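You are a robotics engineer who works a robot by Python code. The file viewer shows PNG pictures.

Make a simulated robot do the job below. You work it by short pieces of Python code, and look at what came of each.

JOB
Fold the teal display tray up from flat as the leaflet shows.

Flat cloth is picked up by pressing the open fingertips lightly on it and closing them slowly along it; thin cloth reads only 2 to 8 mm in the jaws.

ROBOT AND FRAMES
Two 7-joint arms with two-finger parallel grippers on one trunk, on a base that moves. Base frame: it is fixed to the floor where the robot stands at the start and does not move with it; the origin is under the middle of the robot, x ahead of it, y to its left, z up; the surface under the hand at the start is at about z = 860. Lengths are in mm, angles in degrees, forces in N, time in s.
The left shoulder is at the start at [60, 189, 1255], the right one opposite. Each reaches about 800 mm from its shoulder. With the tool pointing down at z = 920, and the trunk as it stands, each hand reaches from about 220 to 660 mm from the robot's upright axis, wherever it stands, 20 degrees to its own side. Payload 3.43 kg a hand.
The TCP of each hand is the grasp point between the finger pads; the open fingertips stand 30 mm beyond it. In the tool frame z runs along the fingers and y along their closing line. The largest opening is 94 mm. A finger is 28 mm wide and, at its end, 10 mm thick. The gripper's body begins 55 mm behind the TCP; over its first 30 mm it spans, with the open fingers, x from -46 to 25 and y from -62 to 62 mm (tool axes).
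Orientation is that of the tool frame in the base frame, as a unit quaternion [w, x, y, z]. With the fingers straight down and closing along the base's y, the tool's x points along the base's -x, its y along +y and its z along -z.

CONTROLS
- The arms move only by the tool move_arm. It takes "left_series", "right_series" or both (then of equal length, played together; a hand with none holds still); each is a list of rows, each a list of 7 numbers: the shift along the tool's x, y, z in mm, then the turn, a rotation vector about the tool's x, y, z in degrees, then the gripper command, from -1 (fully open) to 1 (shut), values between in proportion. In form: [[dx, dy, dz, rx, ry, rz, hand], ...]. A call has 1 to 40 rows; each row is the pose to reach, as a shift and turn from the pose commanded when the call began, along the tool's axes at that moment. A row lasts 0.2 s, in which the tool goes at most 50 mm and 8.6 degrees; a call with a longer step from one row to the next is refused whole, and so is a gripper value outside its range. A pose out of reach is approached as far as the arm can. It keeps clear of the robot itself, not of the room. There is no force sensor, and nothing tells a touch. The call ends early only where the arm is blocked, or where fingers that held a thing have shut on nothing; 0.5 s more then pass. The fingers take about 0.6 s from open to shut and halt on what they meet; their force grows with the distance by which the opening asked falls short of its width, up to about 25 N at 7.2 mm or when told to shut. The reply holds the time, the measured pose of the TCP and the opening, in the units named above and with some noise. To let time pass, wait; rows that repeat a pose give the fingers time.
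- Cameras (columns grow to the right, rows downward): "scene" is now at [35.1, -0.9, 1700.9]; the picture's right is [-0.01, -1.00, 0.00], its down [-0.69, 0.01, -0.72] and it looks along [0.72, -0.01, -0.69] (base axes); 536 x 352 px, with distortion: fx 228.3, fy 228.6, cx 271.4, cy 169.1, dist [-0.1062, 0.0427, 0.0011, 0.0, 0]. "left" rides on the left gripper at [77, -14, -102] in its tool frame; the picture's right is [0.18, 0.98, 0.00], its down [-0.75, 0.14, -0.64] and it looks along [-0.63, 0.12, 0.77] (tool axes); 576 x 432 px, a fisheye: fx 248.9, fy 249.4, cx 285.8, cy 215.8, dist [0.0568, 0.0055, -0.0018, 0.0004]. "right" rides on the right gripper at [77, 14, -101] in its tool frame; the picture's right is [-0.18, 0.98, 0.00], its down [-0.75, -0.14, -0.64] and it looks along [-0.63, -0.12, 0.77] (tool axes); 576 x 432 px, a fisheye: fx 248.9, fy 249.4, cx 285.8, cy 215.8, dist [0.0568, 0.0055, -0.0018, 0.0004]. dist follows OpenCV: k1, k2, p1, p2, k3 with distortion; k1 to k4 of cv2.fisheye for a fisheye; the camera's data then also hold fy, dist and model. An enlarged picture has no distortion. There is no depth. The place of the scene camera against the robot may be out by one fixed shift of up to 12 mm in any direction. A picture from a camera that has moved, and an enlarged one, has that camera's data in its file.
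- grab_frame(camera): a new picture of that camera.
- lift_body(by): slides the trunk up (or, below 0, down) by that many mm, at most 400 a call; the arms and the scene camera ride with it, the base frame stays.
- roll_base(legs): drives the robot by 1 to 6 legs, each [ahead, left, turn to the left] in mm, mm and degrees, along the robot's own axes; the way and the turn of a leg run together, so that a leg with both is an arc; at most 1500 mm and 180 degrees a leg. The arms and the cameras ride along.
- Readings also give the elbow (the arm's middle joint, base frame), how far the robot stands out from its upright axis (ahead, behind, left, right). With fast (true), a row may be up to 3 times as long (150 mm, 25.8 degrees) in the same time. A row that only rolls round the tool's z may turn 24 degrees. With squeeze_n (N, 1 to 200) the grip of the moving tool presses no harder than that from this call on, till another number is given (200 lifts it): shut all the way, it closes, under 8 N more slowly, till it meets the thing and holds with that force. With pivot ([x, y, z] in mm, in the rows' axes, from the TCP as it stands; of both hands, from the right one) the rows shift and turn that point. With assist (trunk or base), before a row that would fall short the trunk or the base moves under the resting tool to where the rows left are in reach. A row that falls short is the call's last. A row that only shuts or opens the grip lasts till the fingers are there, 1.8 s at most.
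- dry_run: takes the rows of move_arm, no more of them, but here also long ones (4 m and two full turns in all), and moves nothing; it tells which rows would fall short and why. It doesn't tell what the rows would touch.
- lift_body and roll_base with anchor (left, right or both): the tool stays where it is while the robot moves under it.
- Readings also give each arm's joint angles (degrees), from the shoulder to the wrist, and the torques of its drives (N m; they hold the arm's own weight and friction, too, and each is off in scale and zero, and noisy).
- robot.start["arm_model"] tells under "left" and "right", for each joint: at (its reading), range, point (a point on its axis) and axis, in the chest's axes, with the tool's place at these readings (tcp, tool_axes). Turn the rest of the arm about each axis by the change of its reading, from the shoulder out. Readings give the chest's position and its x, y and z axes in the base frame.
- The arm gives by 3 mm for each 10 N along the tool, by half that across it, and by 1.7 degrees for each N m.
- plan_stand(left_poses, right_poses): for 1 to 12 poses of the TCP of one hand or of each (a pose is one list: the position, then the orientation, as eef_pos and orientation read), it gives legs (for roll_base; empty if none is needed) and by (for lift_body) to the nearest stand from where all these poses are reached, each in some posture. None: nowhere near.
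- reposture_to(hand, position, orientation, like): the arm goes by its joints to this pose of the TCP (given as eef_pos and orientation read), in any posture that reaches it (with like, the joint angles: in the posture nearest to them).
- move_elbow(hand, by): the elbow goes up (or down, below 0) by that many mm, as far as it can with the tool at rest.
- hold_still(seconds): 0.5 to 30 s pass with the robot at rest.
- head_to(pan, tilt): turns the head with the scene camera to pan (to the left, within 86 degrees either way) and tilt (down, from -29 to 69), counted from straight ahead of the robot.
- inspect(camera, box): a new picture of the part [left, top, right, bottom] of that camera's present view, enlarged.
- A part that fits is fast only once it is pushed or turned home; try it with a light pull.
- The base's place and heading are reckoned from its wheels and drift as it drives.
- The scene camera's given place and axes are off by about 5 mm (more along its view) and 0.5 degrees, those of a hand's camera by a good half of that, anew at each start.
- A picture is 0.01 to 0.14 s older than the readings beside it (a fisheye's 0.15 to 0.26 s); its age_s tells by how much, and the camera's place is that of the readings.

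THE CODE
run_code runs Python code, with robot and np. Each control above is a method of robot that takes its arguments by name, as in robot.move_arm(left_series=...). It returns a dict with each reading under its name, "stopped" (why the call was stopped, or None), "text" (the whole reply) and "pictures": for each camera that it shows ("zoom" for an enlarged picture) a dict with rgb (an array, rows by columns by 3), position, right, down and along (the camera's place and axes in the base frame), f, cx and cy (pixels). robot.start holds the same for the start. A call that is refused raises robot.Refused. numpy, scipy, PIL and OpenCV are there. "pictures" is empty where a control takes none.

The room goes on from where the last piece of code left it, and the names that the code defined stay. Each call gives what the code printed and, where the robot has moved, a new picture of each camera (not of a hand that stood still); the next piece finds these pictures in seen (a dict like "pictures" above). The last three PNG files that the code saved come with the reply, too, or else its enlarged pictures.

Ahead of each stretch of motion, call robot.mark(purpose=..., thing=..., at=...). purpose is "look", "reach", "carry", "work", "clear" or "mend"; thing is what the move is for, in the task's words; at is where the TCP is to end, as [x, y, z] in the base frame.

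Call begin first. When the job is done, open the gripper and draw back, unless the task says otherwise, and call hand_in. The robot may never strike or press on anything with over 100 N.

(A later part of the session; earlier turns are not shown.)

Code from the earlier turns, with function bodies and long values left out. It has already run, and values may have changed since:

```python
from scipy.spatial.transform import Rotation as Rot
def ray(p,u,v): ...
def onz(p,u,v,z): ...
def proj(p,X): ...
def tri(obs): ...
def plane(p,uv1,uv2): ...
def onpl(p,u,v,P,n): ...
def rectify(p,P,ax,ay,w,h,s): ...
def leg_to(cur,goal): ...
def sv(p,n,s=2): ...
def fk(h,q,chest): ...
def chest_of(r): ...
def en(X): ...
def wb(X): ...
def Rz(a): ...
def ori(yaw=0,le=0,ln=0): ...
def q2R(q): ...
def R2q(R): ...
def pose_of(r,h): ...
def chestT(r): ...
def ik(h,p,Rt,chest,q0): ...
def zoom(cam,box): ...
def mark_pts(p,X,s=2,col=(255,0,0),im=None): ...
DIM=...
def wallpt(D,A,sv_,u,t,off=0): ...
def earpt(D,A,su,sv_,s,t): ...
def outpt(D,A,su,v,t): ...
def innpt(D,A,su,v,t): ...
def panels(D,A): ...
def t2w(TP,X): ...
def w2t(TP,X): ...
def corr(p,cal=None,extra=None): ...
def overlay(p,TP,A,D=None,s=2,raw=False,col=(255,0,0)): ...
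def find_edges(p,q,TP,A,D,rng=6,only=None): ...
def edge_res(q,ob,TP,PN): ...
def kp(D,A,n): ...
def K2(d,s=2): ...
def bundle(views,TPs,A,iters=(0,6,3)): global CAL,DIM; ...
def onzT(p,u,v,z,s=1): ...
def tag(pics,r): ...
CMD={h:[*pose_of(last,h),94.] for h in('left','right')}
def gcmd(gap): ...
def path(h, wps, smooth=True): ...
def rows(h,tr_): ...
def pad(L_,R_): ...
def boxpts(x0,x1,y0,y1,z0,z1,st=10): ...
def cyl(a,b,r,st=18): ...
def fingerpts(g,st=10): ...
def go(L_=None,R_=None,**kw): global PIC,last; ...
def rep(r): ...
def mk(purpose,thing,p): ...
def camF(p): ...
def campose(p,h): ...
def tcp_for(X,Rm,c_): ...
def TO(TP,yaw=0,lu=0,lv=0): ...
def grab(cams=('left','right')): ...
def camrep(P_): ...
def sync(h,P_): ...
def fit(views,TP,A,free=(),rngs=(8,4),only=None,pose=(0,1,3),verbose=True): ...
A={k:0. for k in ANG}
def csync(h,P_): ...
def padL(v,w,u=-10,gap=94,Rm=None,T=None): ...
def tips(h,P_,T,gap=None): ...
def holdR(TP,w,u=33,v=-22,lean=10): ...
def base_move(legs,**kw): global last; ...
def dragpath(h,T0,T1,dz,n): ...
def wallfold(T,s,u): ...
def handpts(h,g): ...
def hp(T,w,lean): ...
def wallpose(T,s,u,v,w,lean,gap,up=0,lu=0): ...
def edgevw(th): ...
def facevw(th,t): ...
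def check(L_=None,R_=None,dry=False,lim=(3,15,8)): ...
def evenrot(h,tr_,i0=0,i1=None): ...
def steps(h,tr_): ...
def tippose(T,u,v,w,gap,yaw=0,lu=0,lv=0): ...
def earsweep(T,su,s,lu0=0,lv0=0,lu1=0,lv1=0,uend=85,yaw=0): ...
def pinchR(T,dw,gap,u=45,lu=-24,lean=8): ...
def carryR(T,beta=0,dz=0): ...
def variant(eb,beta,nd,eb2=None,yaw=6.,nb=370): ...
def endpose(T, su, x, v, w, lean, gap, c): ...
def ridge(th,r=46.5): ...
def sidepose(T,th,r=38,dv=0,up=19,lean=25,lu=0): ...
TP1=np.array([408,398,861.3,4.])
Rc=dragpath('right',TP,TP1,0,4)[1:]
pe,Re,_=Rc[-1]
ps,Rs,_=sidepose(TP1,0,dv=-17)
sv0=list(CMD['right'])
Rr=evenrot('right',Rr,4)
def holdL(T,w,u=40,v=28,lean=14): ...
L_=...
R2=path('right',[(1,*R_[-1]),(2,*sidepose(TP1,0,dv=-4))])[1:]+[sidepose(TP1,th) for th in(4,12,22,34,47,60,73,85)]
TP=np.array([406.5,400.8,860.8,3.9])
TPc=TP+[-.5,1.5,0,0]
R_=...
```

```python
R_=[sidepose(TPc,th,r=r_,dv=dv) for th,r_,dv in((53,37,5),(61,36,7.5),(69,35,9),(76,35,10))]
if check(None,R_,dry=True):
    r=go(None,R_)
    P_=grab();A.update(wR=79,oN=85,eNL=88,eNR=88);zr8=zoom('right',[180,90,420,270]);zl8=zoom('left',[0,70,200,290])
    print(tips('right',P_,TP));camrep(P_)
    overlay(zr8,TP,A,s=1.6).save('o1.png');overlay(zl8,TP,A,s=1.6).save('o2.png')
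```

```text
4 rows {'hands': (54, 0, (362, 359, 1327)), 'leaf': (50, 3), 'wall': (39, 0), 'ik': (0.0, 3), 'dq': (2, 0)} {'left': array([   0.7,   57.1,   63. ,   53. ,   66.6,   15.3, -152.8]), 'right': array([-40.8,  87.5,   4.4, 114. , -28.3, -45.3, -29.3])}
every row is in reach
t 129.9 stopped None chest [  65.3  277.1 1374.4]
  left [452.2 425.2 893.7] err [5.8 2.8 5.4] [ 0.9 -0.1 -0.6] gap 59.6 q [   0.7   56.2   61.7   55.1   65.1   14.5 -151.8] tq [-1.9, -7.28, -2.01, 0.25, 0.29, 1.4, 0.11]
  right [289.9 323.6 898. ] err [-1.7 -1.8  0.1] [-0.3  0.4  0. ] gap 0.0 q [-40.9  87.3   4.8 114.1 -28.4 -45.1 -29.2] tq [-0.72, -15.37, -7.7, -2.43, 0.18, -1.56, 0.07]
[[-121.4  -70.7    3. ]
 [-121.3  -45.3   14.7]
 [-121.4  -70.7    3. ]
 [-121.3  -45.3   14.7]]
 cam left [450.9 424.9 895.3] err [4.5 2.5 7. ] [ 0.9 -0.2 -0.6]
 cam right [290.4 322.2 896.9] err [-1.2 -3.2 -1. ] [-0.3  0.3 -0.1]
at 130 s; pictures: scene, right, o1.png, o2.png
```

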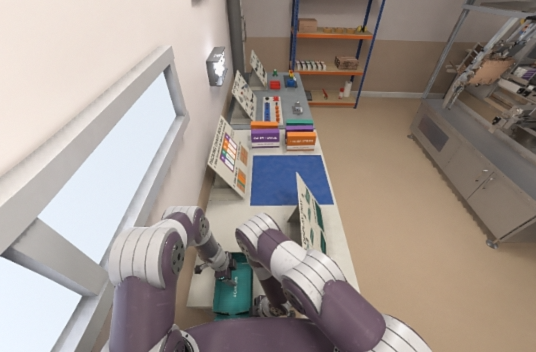

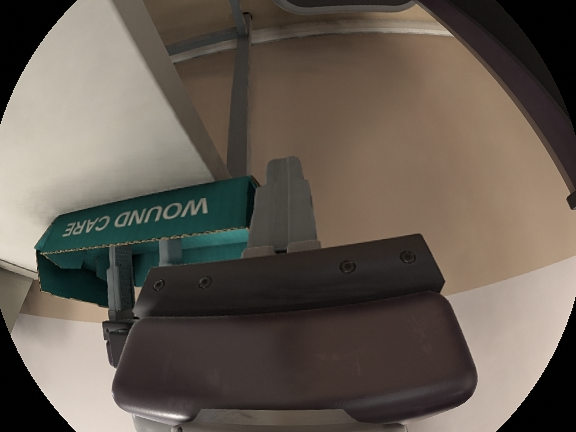

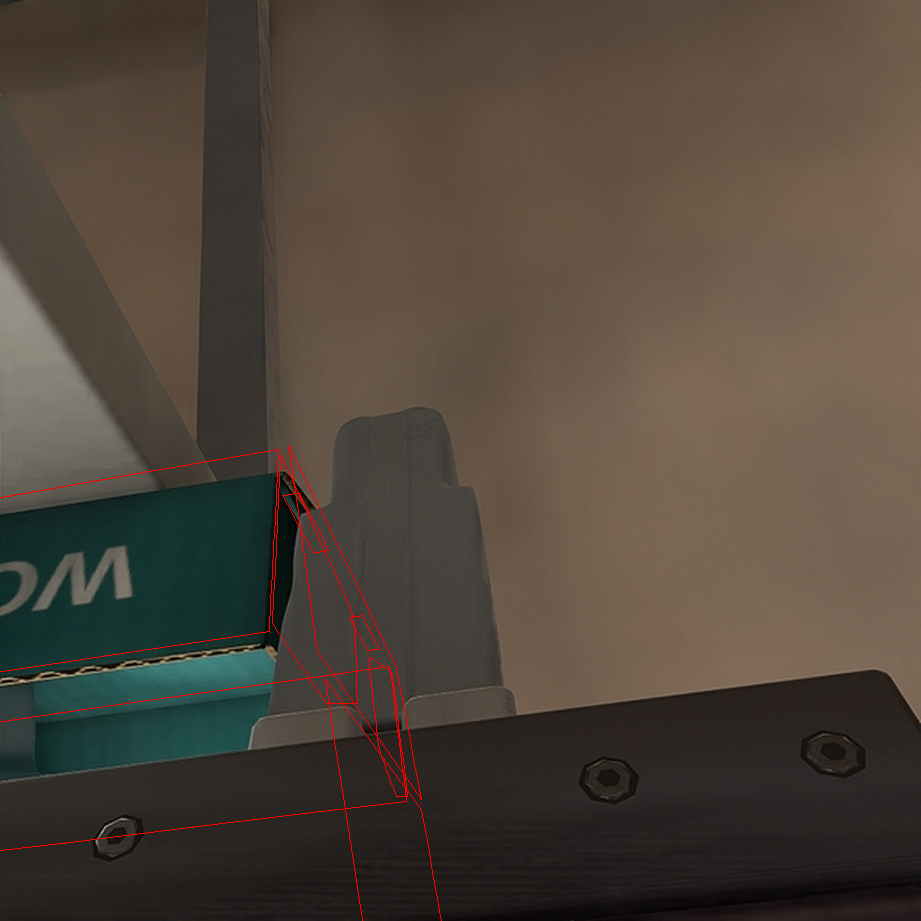

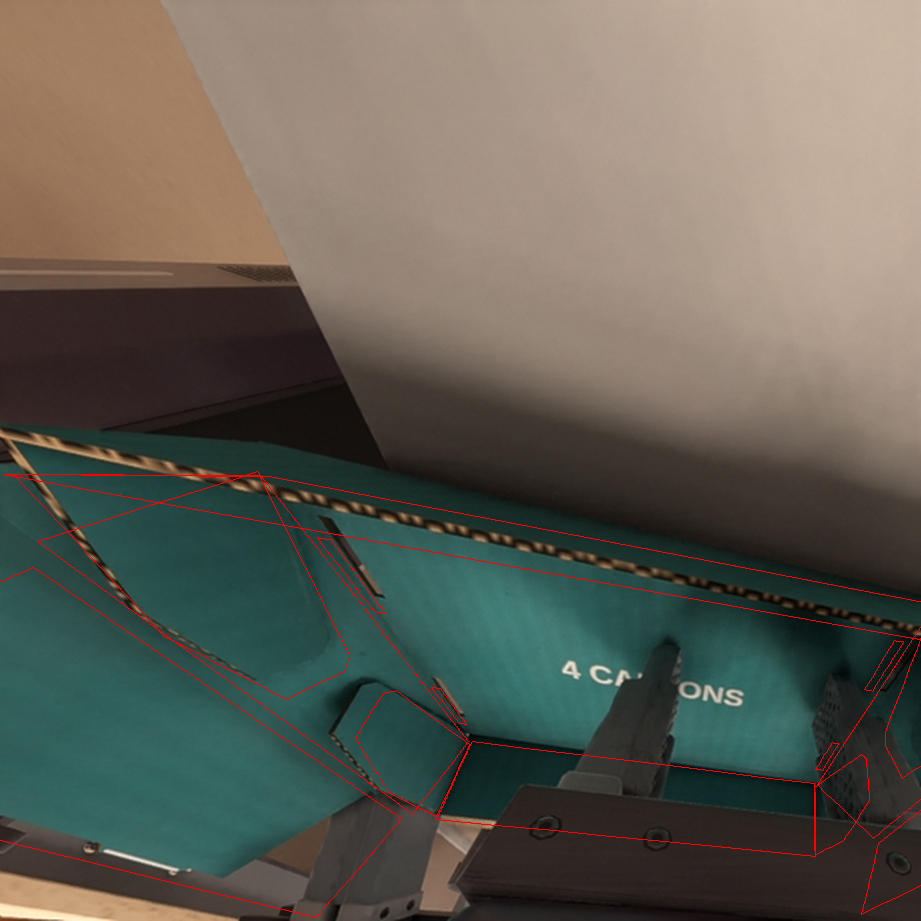

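```python
zl8['kp']=K2(dict(flapNR=(228,878),slotNL=(352,557),slotNR=(450,700),cutNR=(469,737),wallNR=(443,812),wallFR=(815,852)),1.6)
zr8['kp']=K2(dict(wallNR=(270,651),cutNR=(280,474)),1.6)
A.update(oN=55,eNL=82,eNR=82)
T_,A_=fit([P_['left'],zl8,zr8],TP+[2,4,0,-3],A,free=('oN','wL','wR'),rngs=(0,3),pose=(0,1,3));print(tips('right',P_,T_))
p,Rm=campose(P_['right'],'right')
print(w2t(T_,np.array([[-14,-10,z] for z in (30,25,20,15,10,5)]+[[-14,-17,5],[-14,-17,0]])@Rm.T+p))
overlay(zl8,T_,A_,s=1.6).save('o2.png');overlay(zoom('scene',[205,275,275,325]),T_,A_).save('os.png')
```

```text
fit [410.  406.4 860.8   2.4] {'oN': 63.7, 'wL': 73.6, 'wR': 78.2} n 82 med 0.46
[[-123.2  -79.3    3. ]
 [-123.8  -53.9   14.7]
 [-123.2  -79.3    3. ]
 [-123.8  -53.9   14.7]]
[[-113.8  -53.6   14.6]
 [-113.7  -55.7   19.2]
 [-113.6  -57.8   23.7]
 [-113.6  -59.9   28.3]
 [-113.5  -62.    32.8]
 [-113.4  -64.    37.4]
 [-106.4  -63.9   37.3]
 [-106.3  -66.    41.9]]
at 130 s; pictures: o2.png, os.png
```

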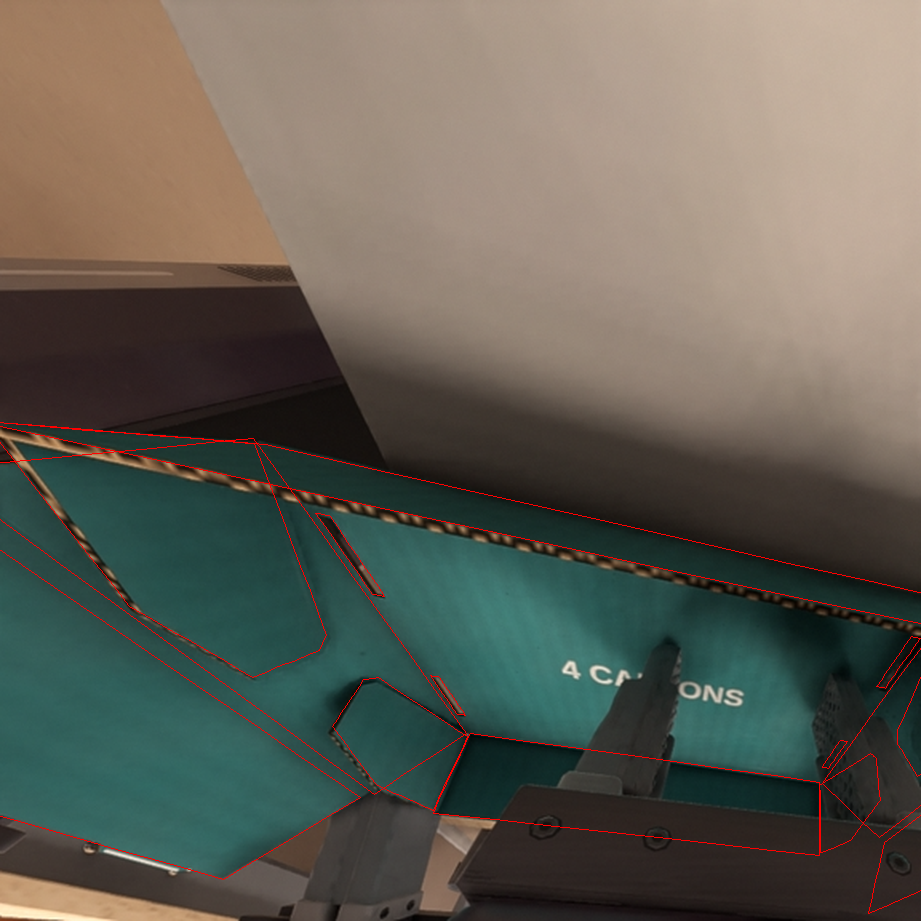

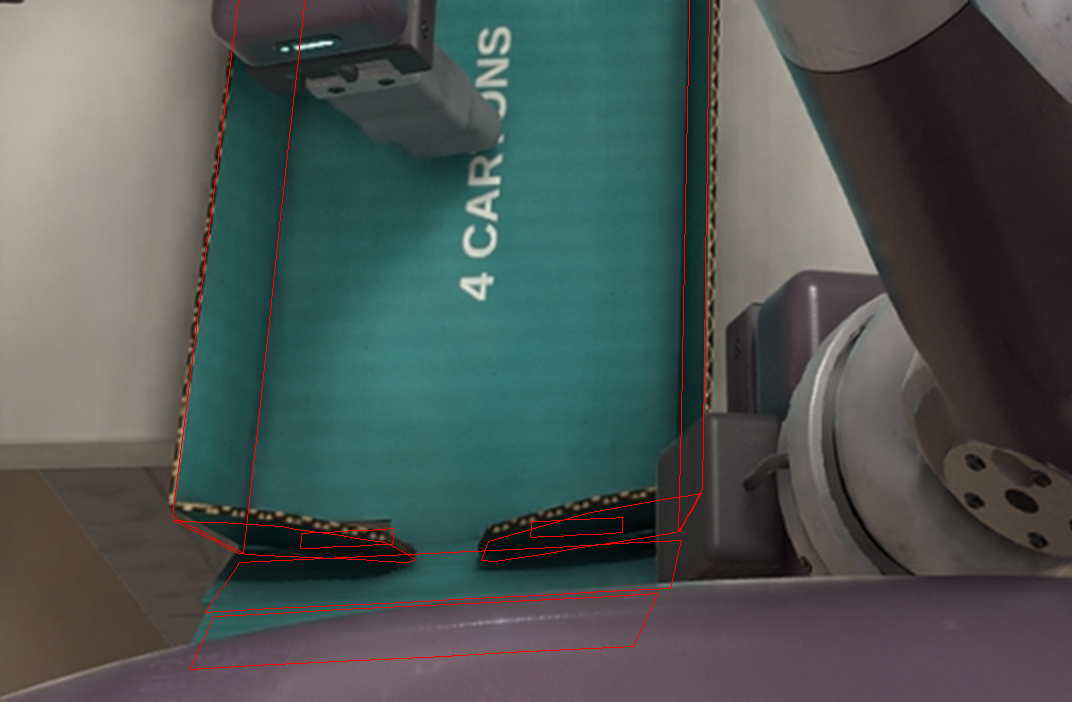

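```python
TP=np.array([409.5,405.3,860.8,2.6]);TPc=TP+[1,1.5,0,0]
def endp(T,su,x,v,w,al,gap,c,lv=0):
    Rm=Rz(T[3])@Rot.from_euler('y',su*al,degrees=True).as_matrix()@ori(-90*su,0,lv)
    return tcp_for(t2w(T,[su*(100.2-x),v,w]),Rm,c),Rm,float(gap)
def Acorner(T,su,x,v,w,al,gap,lv=0,cx=0): return endp(T,su,x,v,w,al,gap,[cx,-gap/2-6,26],lv)
def Btip(T,su,x,v,w,al,gap,lv=0): return endp(T,su,x,v,w,al,gap,[0,gap/2,30],lv)
print(w2t(TPc,CMD['right'][0]+CMD['right'][1]@[-14,-6,26]))
R1=[Acorner(TPc,-1,x,v,w,al,0,lv,-14) for x,v,w,al,lv in[(-12,-55,21,4,-25),(-8.5,-53,23,9,-24),(-7,-44,26,12,-20),(-6.5,-32,29,13,-15)]]
T2=np.array([535,388,860.8,7.])
sd=(1-np.cos(np.linspace(0,np.pi,9)[1:]))/2
R2=[Acorner(TPc+(T2-TP)*s,-1,-6.5,-32+34*s,29+2*s,13+19*s,0,-15+15*s,-14) for s in sd]
L2=dragpath('left',TP,T2,1.5,8)[1:]
def roll1(T,su,v): return [Acorner(T,su,-6,v,39,37,0),Acorner(T,su,-5,v,48,40,0),Btip(T,su,-7,v,37,40,13),Btip(T,su,-4,v,35,39,25),Btip(T,su,-2,v,33,35,37)]
def roll2(T,su,v): return [Btip(T,su,-1.5,v,w,al,g) for w,al,g in[(28,28,38),(24,22,32),(23,15,23),(22.5,7,16)]]
R3=roll1(T2,-1,-12)+roll2(T2,-1,-12)+[Btip(T2,-1,-.8,-12,23,0,6)]
print(steps('right',R1+R2+R3))
check([tuple(CMD['left'])]*4+L2,R1+R2+R3,dry=True)
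```

```text
[-117.   -52.1   19.4]
(np.float64(22.660632608842295), np.float64(8.0))
22 rows {'hands': (1, 7, (331, 405, 1375)), 'leaf': (57, 0), 'wall': (40, 0), 'ik': (23.6, 21), 'dq': (67, 20)} {'left': array([  -1.5,   81.8,   22.8,   52.2,   34.7,   24.8, -112.3]), 'right': array([ -41.9,   88.8,  -12.3,   96.8,  115.2,   -1.8, -170. ])}
left hand would fall short: row 11, 12 (row 11: the arm would meet the other arm; short by 11.0 mm and 0.0 degrees; another posture of the arm reaches the last pose; with assist the robot looks for a place from which the rows are in reach)
right hand would fall short: row 22 (row 22: joint 7 at its end (1 is at the shoulder); short by 1.0 mm and 7.0 degrees; another posture of the arm reaches the last pose; with assist the robot looks for a place from which the rows are in reach)
at 130 s; pictures: scene
```

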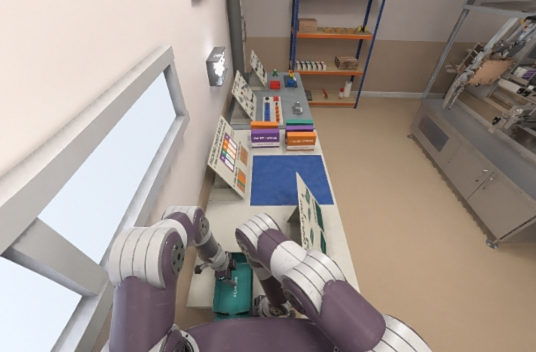

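```python
def Btip(T,su,x,v,w,al,gap,lv=0): return endp(T,su,x,v,w,al,gap,[10 if lv else 0,gap/2,30],lv)
def roll1(T,su,v,lv): return [Acorner(T,su,-6,v,39,37,0,lv,10),Acorner(T,su,-5,v,47,40,0,lv,10),Btip(T,su,-7,v,37,40,13,lv),Btip(T,su,-4,v,35,39,25,lv),Btip(T,su,-2,v,33,35,37,lv)]
def roll2(T,su,v,lv): return [Btip(T,su,-1.5,v,w,al,g,lv*k) for w,al,g,k in[(28,28,38,.95),(24,22,32,.8),(23,15,23,.65),(22.5,7.5,16,.5)]]
def plan(e,n,yaw,v,lv,k=.4):
    T2=np.array([e,n,860.8,yaw])
    R2=[Acorner(TPc+(T2-TP)*s,-1,-6.5,-32+(v+24+32)*s,29+3*s,13+18*s,0,-17+(lv+17)*s,-14) for s in sd]
    L2=dragpath('left',TP,T2,1.5,8)[1:]
    R3=roll1(T2,-1,v,lv)+roll2(T2,-1,v,lv)+[Btip(T2,-1,-.8,v,23,0,6,lv*k)]
    return T2,[tuple(CMD['left'])]*4+L2,R1+R2,R3
R1=[Acorner(TPc,-1,x,v,w,al,0,lv,-14) for x,v,w,al,lv in[(-12,-55,21,4,-25),(-8.5,-53,23,9,-24),(-7,-44,26,12,-21),(-6.5,-32,29,13,-17)]]
for args in[(535,378,7,-25,-14),(525,372,7,-25,-14),(525,372,12,-25,-12),(520,368,10,-25,-10),(520,365,10,-25,-16)]:
    T2,La,Ra,R3=plan(*args);print(args);check(La,Ra+R3,dry=True)
```

```text
(535, 378, 7, -25, -14)
22 rows {'hands': (10, 3, (310, 404, 1389)), 'leaf': (57, 0), 'wall': (40, 0), 'ik': (0.1, 21), 'dq': (123, 21)} {'left': array([  -2.8,   82. ,   22.4,   52.4,   35. ,   24.5, -111.3]), 'right': array([ -36.8,   88.8,  -11.8,   94. , -141.6,   -7.9,   82. ])}
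every row is in reach
(525, 372, 7, -25, -14)
22 rows {'hands': (10, 3, (310, 404, 1389)), 'leaf': (57, 0), 'wall': (40, 0), 'ik': (0.1, 21), 'dq': (113, 21)} {'left': array([  -3.6,   80.1,   24.5,   54.4,   38. ,   22.6, -113.7]), 'right': array([ -37. ,   88.2,  -11.7,   97.1, -126.7,   -6.1,   67.2])}
every row is in reach
(525, 372, 12, -25, -12)
22 rows {'hands': (10, 3, (310, 404, 1389)), 'leaf': (53, 17), 'wall': (40, 0), 'ik': (0.1, 21), 'dq': (121, 21)} {'left': array([  -3.4,   79.3,   24.9,   56.2,   41.7,   20.4, -112.9]), 'right': array([ -36.1,   88.2,  -11.7,   97. , -136. ,   -6.3,   70.6])}
every row is in reach
(520, 368, 10, -25, -10)
22 rows {'hands': (9, 7, (327, 392, 1376)), 'leaf': (57, 0), 'wall': (40, 0), 'ik': (0.1, 21), 'dq': (131, 21)} {'left': array([  -4. ,   78.7,   25.8,   56.3,   42. ,   20.4, -114.5]), 'right': array([ -37. ,   88. ,  -11.7,   98.2, -136.1,   -5.2,   73.5])}
right hand would fall short: row 22 (row 22: the arm can't take that pose from this posture; short by 1.0 mm and 5.0 degrees; another posture of the arm reaches the last pose; with assist the robot looks for a place from which the rows are in reach)
(520, 365, 10, -25, -16)
22 rows {'hands': (10, 3, (310, 404, 1389)), 'leaf': (41, 17), 'wall': (40, 0), 'ik': (0.1, 21), 'dq': (86, 21)} {'left': array([  -4.5,   78.8,   25.7,   56.4,   42.1,   20.4, -114.2]), 'right': array([ -35.3,   87.7,  -11.5,   99.6, -104.4,   -6. ,   40.2])}
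every row is in reach
at 130 s; pictures: scene
```

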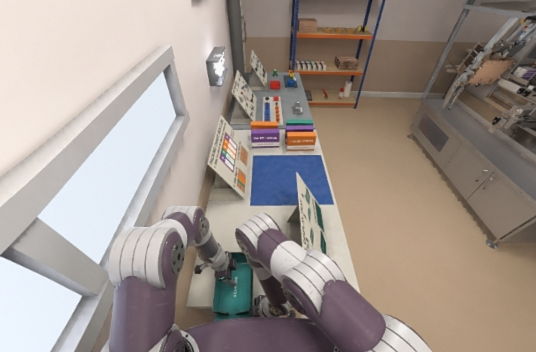

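```python
r=go(None,R1)
P_=grab();A.update(oN=85,eNL=88,eNR=88,wL=74,wR=78);zr8=zoom('right',[150,70,390,260]);zl8=zoom('left',[0,70,200,290])
T_,A_=fit([P_['left'],zl8],TP,A,free=('oN',),rngs=(8,4,3),pose=(0,1,3));print(tips('right',P_,T_));camrep(P_)
overlay(zr8,T_,A_,s=1.6).save('o1.png');overlay(zl8,T_,A_,s=1.6).save('o2.png')
```

```text
t 131.2 stopped None chest [  66.   277.3 1374.8]
  left [450.5 426.  896. ] err [4.1 3.6 7.7] [ 0.9  0.1 -0.5] gap 58.8 q [   0.7   56.1   60.9   56.1   64.4   14.4 -151.2] tq [-2.46, -6.18, -2.08, 0.45, 0.4, 2.02, 0.19]
  right [292.8 347.  906.9] err [-3.  -1.6 -1.8] [-0.2  0.6  0.1] gap 0.0 q [-56.4  83.8   5.8 115.5  -0.3 -46.  -37.7] tq [-0.27, -18.64, -9.93, -3.77, 0.15, -2.25, 0.0]
fit [408.7 402.8 860.8  -3.8] {'oN': 81.6} n 41 med 0.43
[[-103.4  -69.4   14.7]
 [-108.2  -43.    22.6]
 [-103.4  -69.4   14.7]
 [-108.2  -43.    22.6]]
 cam left [450.  426.9 895.9] err [3.6 4.5 7.7] [ 1.1 -0.1 -0.7]
 cam right [293.7 344.7 907.5] err [-2.1 -3.8 -1.2] [-0.2  0.7  0.2]
at 131 s; pictures: scene, right, o1.png, o2.png
```

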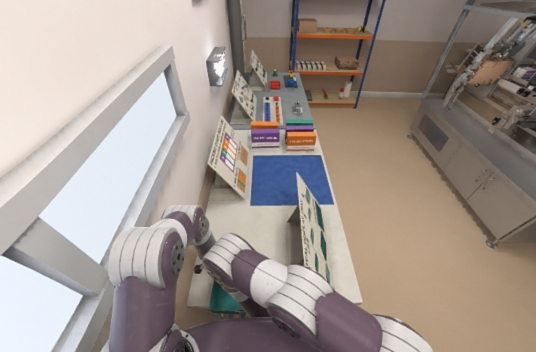

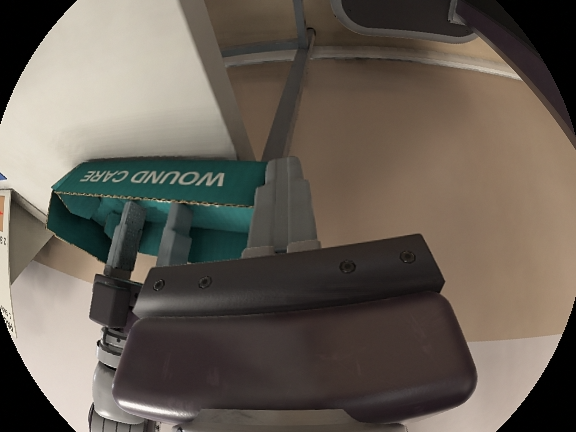

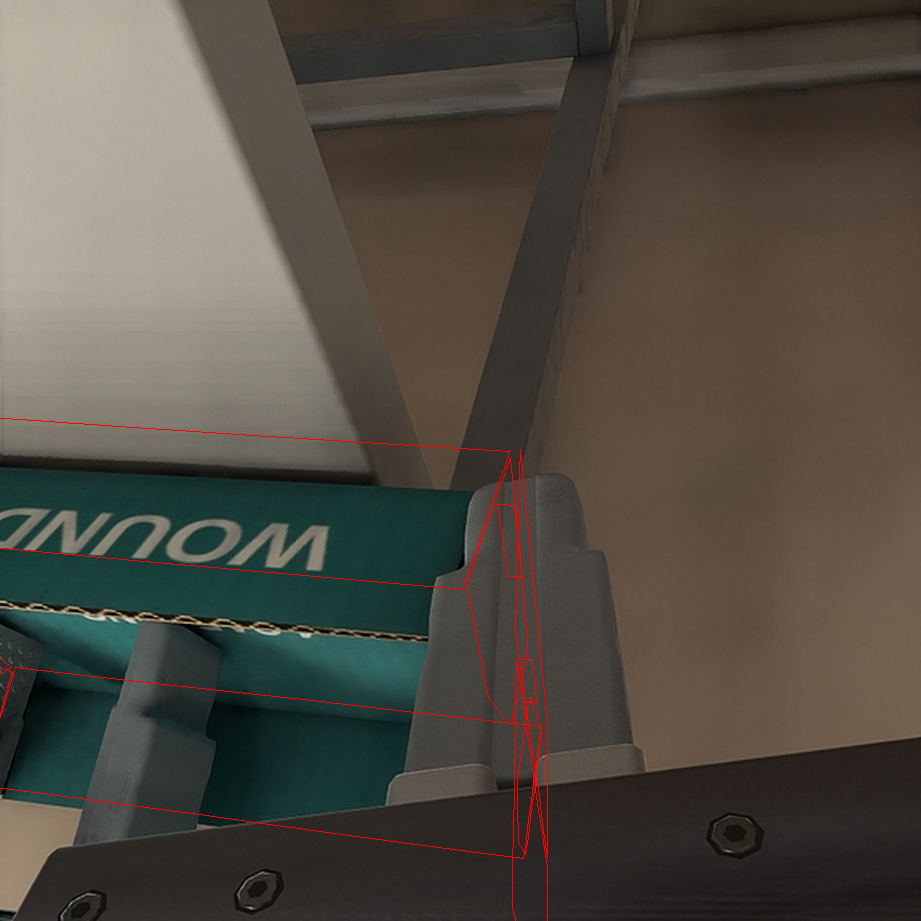

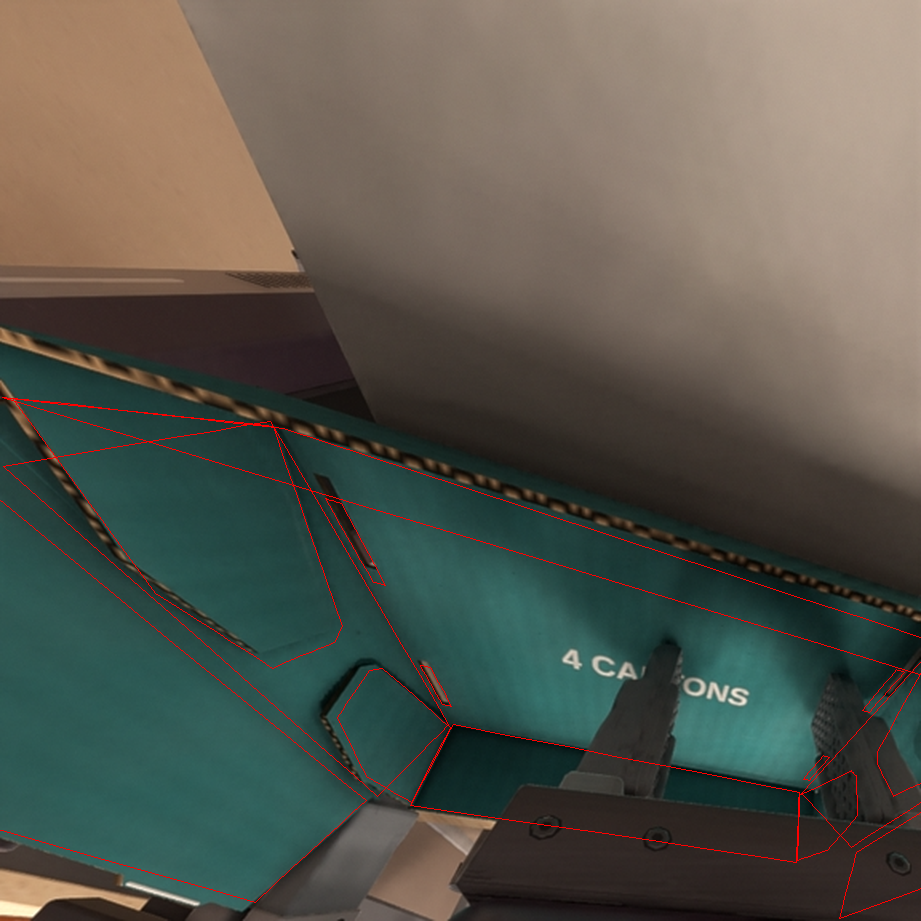

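```python
zl8['kp']=K2(dict(flapNR=(254,903),slotNL=(347,522),slotNR=(434,683),cutNR=(449,725),wallNR=(412,804)),1.6)
A.update(oN=75,eNL=83,eNR=83)
T_,A_=fit([P_['left'],zl8,zr8],[410,412,860.8,-4],A,free=('oN','wL','wR'),rngs=(0,6,3),pose=(0,1,3));print(tips('right',P_,T_));print(tips('left',P_,T_))
p,Rm=campose(P_['right'],'right')
print(w2t(T_,np.array([[-14,-10,z] for z in (30,25,20,15,10,5)]+[[-14,-17,5],[-14,-17,-5],[-14,-17,-30]])@Rm.T+p))
overlay(zl8,T_,A_,s=1.6).save('o2.png');overlay(zr8,T_,A_,s=1.6).save('o1.png');sv(zoom('left',[40,215,120,295]),'tip',1.4)
```

```text
fit [409.1 408.1 860.8  -4. ] {'oN': 84.4, 'wL': 74.0, 'wR': 70.3} n 46 med 0.32
[[-103.2  -75.2   14.7]
 [-108.1  -48.8   22.6]
 [-103.2  -75.2   14.7]
 [-108.1  -48.8   22.6]]
[[67.8 32.2  2.8]
 [71.3  5.1  9.1]
 [ 9.5 24.7  2.7]
 [13.  -2.4  9. ]]
[[ -98.4  -47.6   24.7]
 [ -99.3  -49.2   29.4]
 [-100.1  -50.7   34.1]
 [-100.9  -52.3   38.8]
 [-101.8  -53.8   43.5]
 [-102.6  -55.4   48.1]
 [ -95.8  -54.6   49.6]
 [ -97.5  -57.7   59. ]
 [-101.7  -65.5   82.4]]
at 131 s; pictures: o2.png, o1.png, tip.png
```

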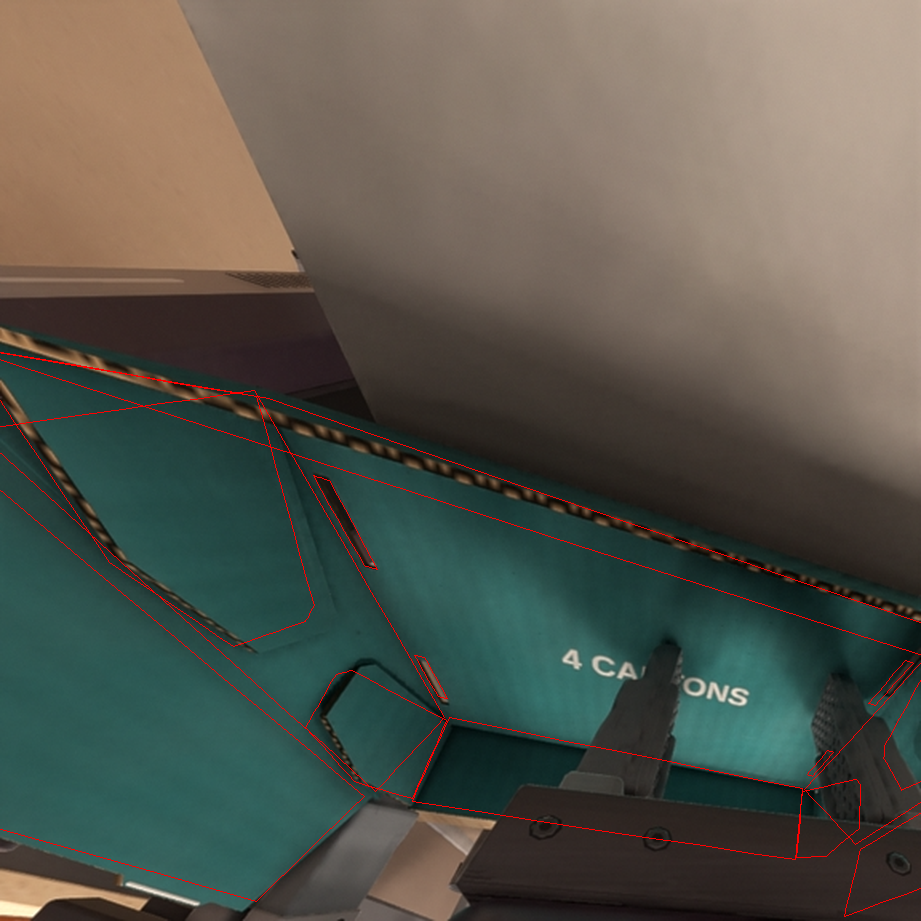

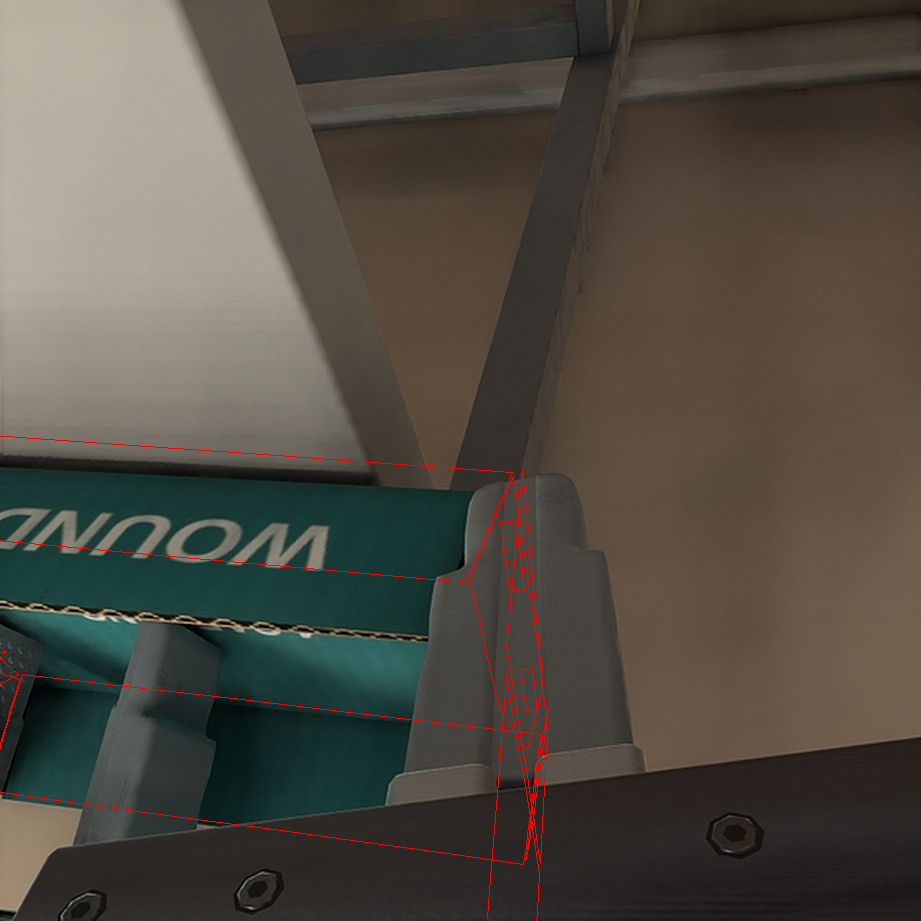

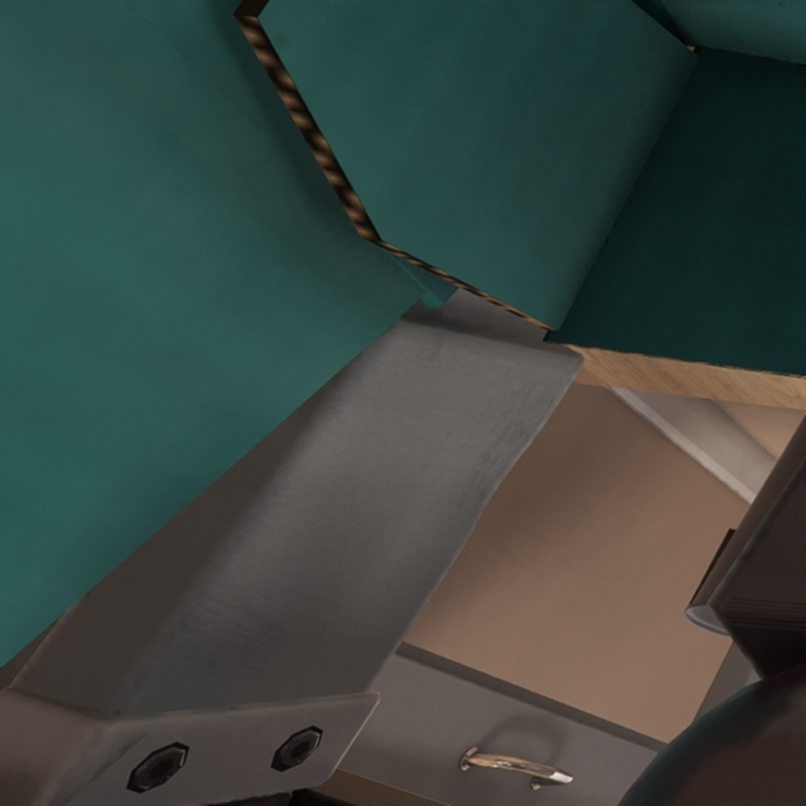

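```python
TP=np.array([409,410.5,860.8,-4.3])
CMD['right'][0]=CMD['right'][0]+[-1,-1,-.5];CMD['left'][0]=CMD['left'][0]+[3,1.5,0]
print(w2t(TP,CMD['right'][0]+CMD['right'][1]@[-14,-6,26]),w2t(TP,CMD['left'][0]+CMD['left'][1]@[14,0,30]))
T2=np.array([528,396,860.8,-4.3])
sd=(1-np.cos(np.linspace(0,np.pi,9)[1:]))/2
R_=[Acorner(TP,-1,-5,-53,29,15,0,-17,-14)]+[Acorner(TP+(T2-TP)*s,-1,-5-1.5*s,-53+3*s,29+2*s,15+21*s,0,-17+s,-14) for s in sd]
L_=[tuple(CMD['left'])]+dragpath('left',TP,T2,1.0,8)[1:]
print(steps('right',R_))
if check(L_,R_,dry=True):
    mk('carry','teal display tray',R_[-1][0]);r=go(L_,R_)
```

```text
[-101.2  -49.2   28.5] [38.4 22.7 -5. ]
(np.float64(21.496308467552776), np.float64(7.183673465193365))
9 rows {'hands': (6, 0, (283, 419, 1384)), 'leaf': (102, 8), 'wall': (39, 0), 'ik': (0.0, 8), 'dq': (9, 0)} {'left': array([  -1.2,   82. ,   23.3,   51.2,   33. ,   26.1, -115.2]), 'right': array([-52.1,  90. ,   4. , 106.8,  22.2, -57.6, -56.8])}
every row is in reach
t 132.9 stopped stopped in row 6 (left hand): the arm was blocked; the commanded pose is now the measured one chest [  65.5  278.6 1376.1]
  left [498.9 417.4 894.4] err [0. 0. 0.] [0. 0. 0.] gap 59.6 q [  -0.4   66.    43.6   59.    53.    16.8 -137.6] tq [0.2, -11.74, -6.1, -1.57, 0.03, 0.33, -0.03]
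  right [337.2 342.4 906.3] err [0. 0. 0.] [0. 0. 0.] gap 0.0 q [-57.3  85.1   6.9 111.6  15.1 -50.9 -43.9] tq [-0.08, -13.01, -5.22, 0.63, 0.02, -0.42, 0.1]
at 133 s; pictures: scene, right, left
```

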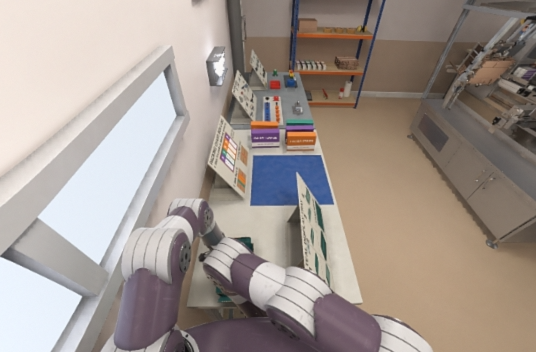

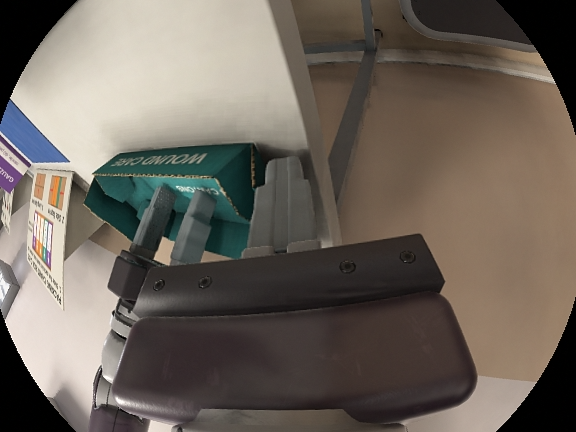

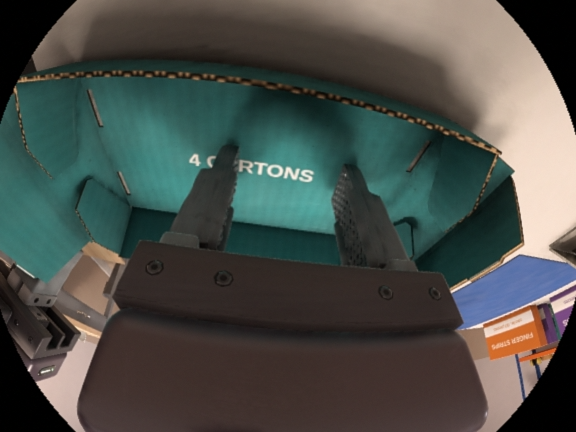

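```python
P_=grab();
for h in CMD: sync(h,P_)
CMD['left'][2]=60.
P_['left']['kp']=K2(dict(slotNL=(96,108),slotNR=(125,183),slotFL=(418,156),wallNL=(15,82),wallFL=(499,155),cutNR=(133,207),flapNR=(48,282)),1)
P_['right']['kp']=K2(dict(wallNR=(252,172),wallFR=(96,175),cutNR=(253,144)),1)
A.update(oN=60,wL=74,wR=78)
T_,A_=fit([P_['left'],P_['right']],[470,405,860.8,-4],A,free=('oN','wL','wR'),rngs=(0,3),pose=(0,1,3));print(tips('right',P_,T_));print(tips('left',P_,T_))
sv(np.hstack([overlay(P_[h],T_,A_,s=1.5) for h in CMD]),'o',1)
overlay(zoom('right',[200,110,360,260]),T_,A_,s=1.5).save('o1.png');sv(zoom('scene',[130,180,330,340]),'zs')
```

```text
fit [476.  407.4 860.8   3.9] {'oN': 63.7, 'wL': 74.8, 'wR': 73.9} n 68 med 0.72
[[-130.3  -63.    14.5]
 [-129.5  -36.    21.8]
 [-130.3  -63.    14.5]
 [-129.5  -36.    21.8]]
[[ 53.2  16.6   2.1]
 [ 53.1 -10.6   8.6]
 [ -6.4  16.7   2.2]
 [ -6.5 -10.5   8.7]]
at 133 s; pictures: o.png, o1.png, zs.png
```

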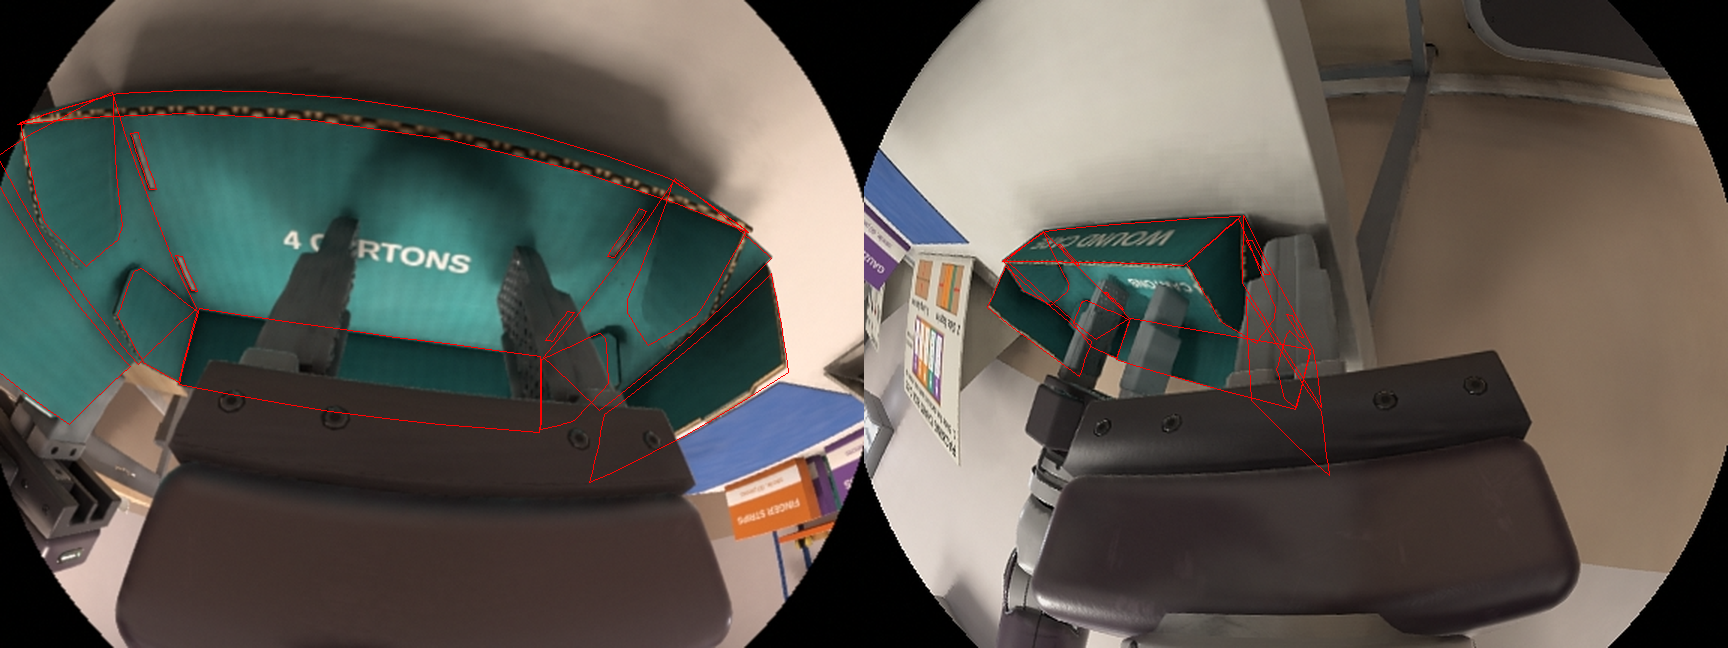

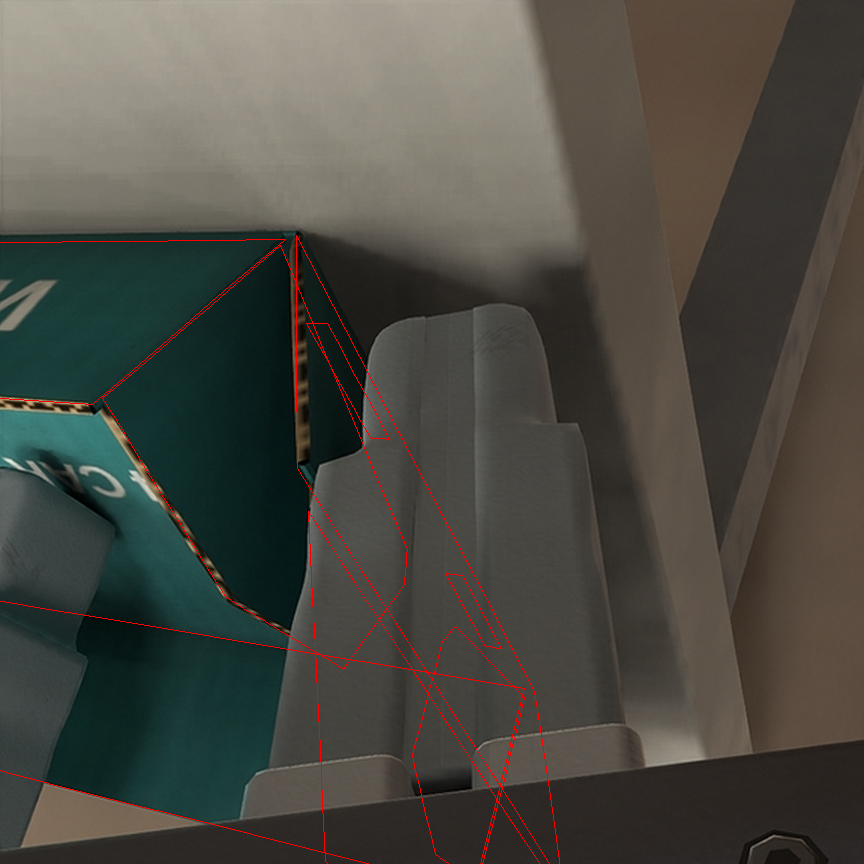

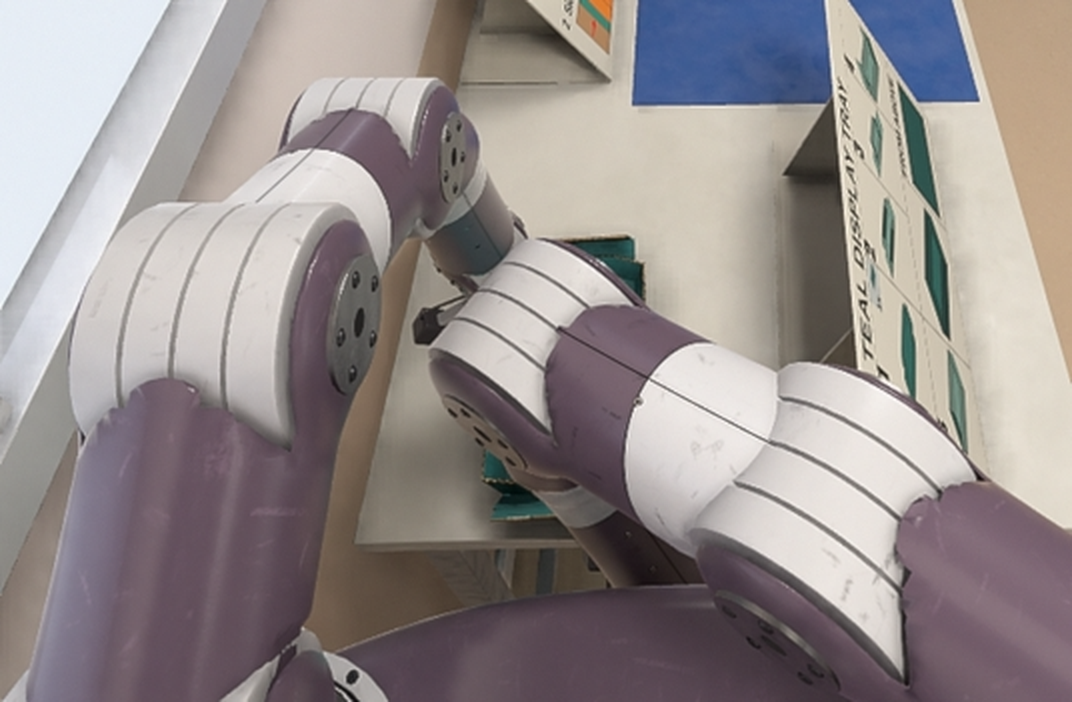

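```python
import inspect as _insp
print(T_, A, DIM)
P_=grab()
sv(P_['left'],'l.png',2); sv(P_['right'],'r.png',2)
s_=robot.grab_frame(camera='scene')['pictures']['scene']; sv(s_,'s.png',2)
```

```text
[476.  407.4 860.8   3.9] {'wL': 74, 'wR': 78, 'eNL': 83, 'eNR': 83, 'eFL': 84, 'eFR': 84, 'oN': 60, 'oF': 45, 'iN': 0.0, 'iF': 70} {'a': 100.2, 'b': np.float64(60.92809219721596), 'aw': np.float64(97.98534214126353), 'H': np.float64(43.42802372571527), 'ae': np.float64(98.48886217392779), 't0': 2.0, 'Le': np.float64(55.96576583552879), 'c': 4.0, 't2': np.float64(26.228830497101452), 's3': np.float64(31.20361662480091), 't3': np.float64(39.86153359544324), 't4': np.float64(42.0473572936785), 'bo': np.float64(61.61294175235544), 'Ho': 44.3, 'bi0': np.float64(58.461738753933744), 'bi1': np.float64(55.41890469334752), 'Hi': np.float64(46.67185388529107), 'su0': np.float64(93.84087367541038), 'su1': np.float64(97.5862755389265), 'sv0': np.float64(19.32559021215349), 'sv1': np.float64(45.08506738339776)}
at 133 s; pictures: l.png.png, r.png.png, s.png.png
```

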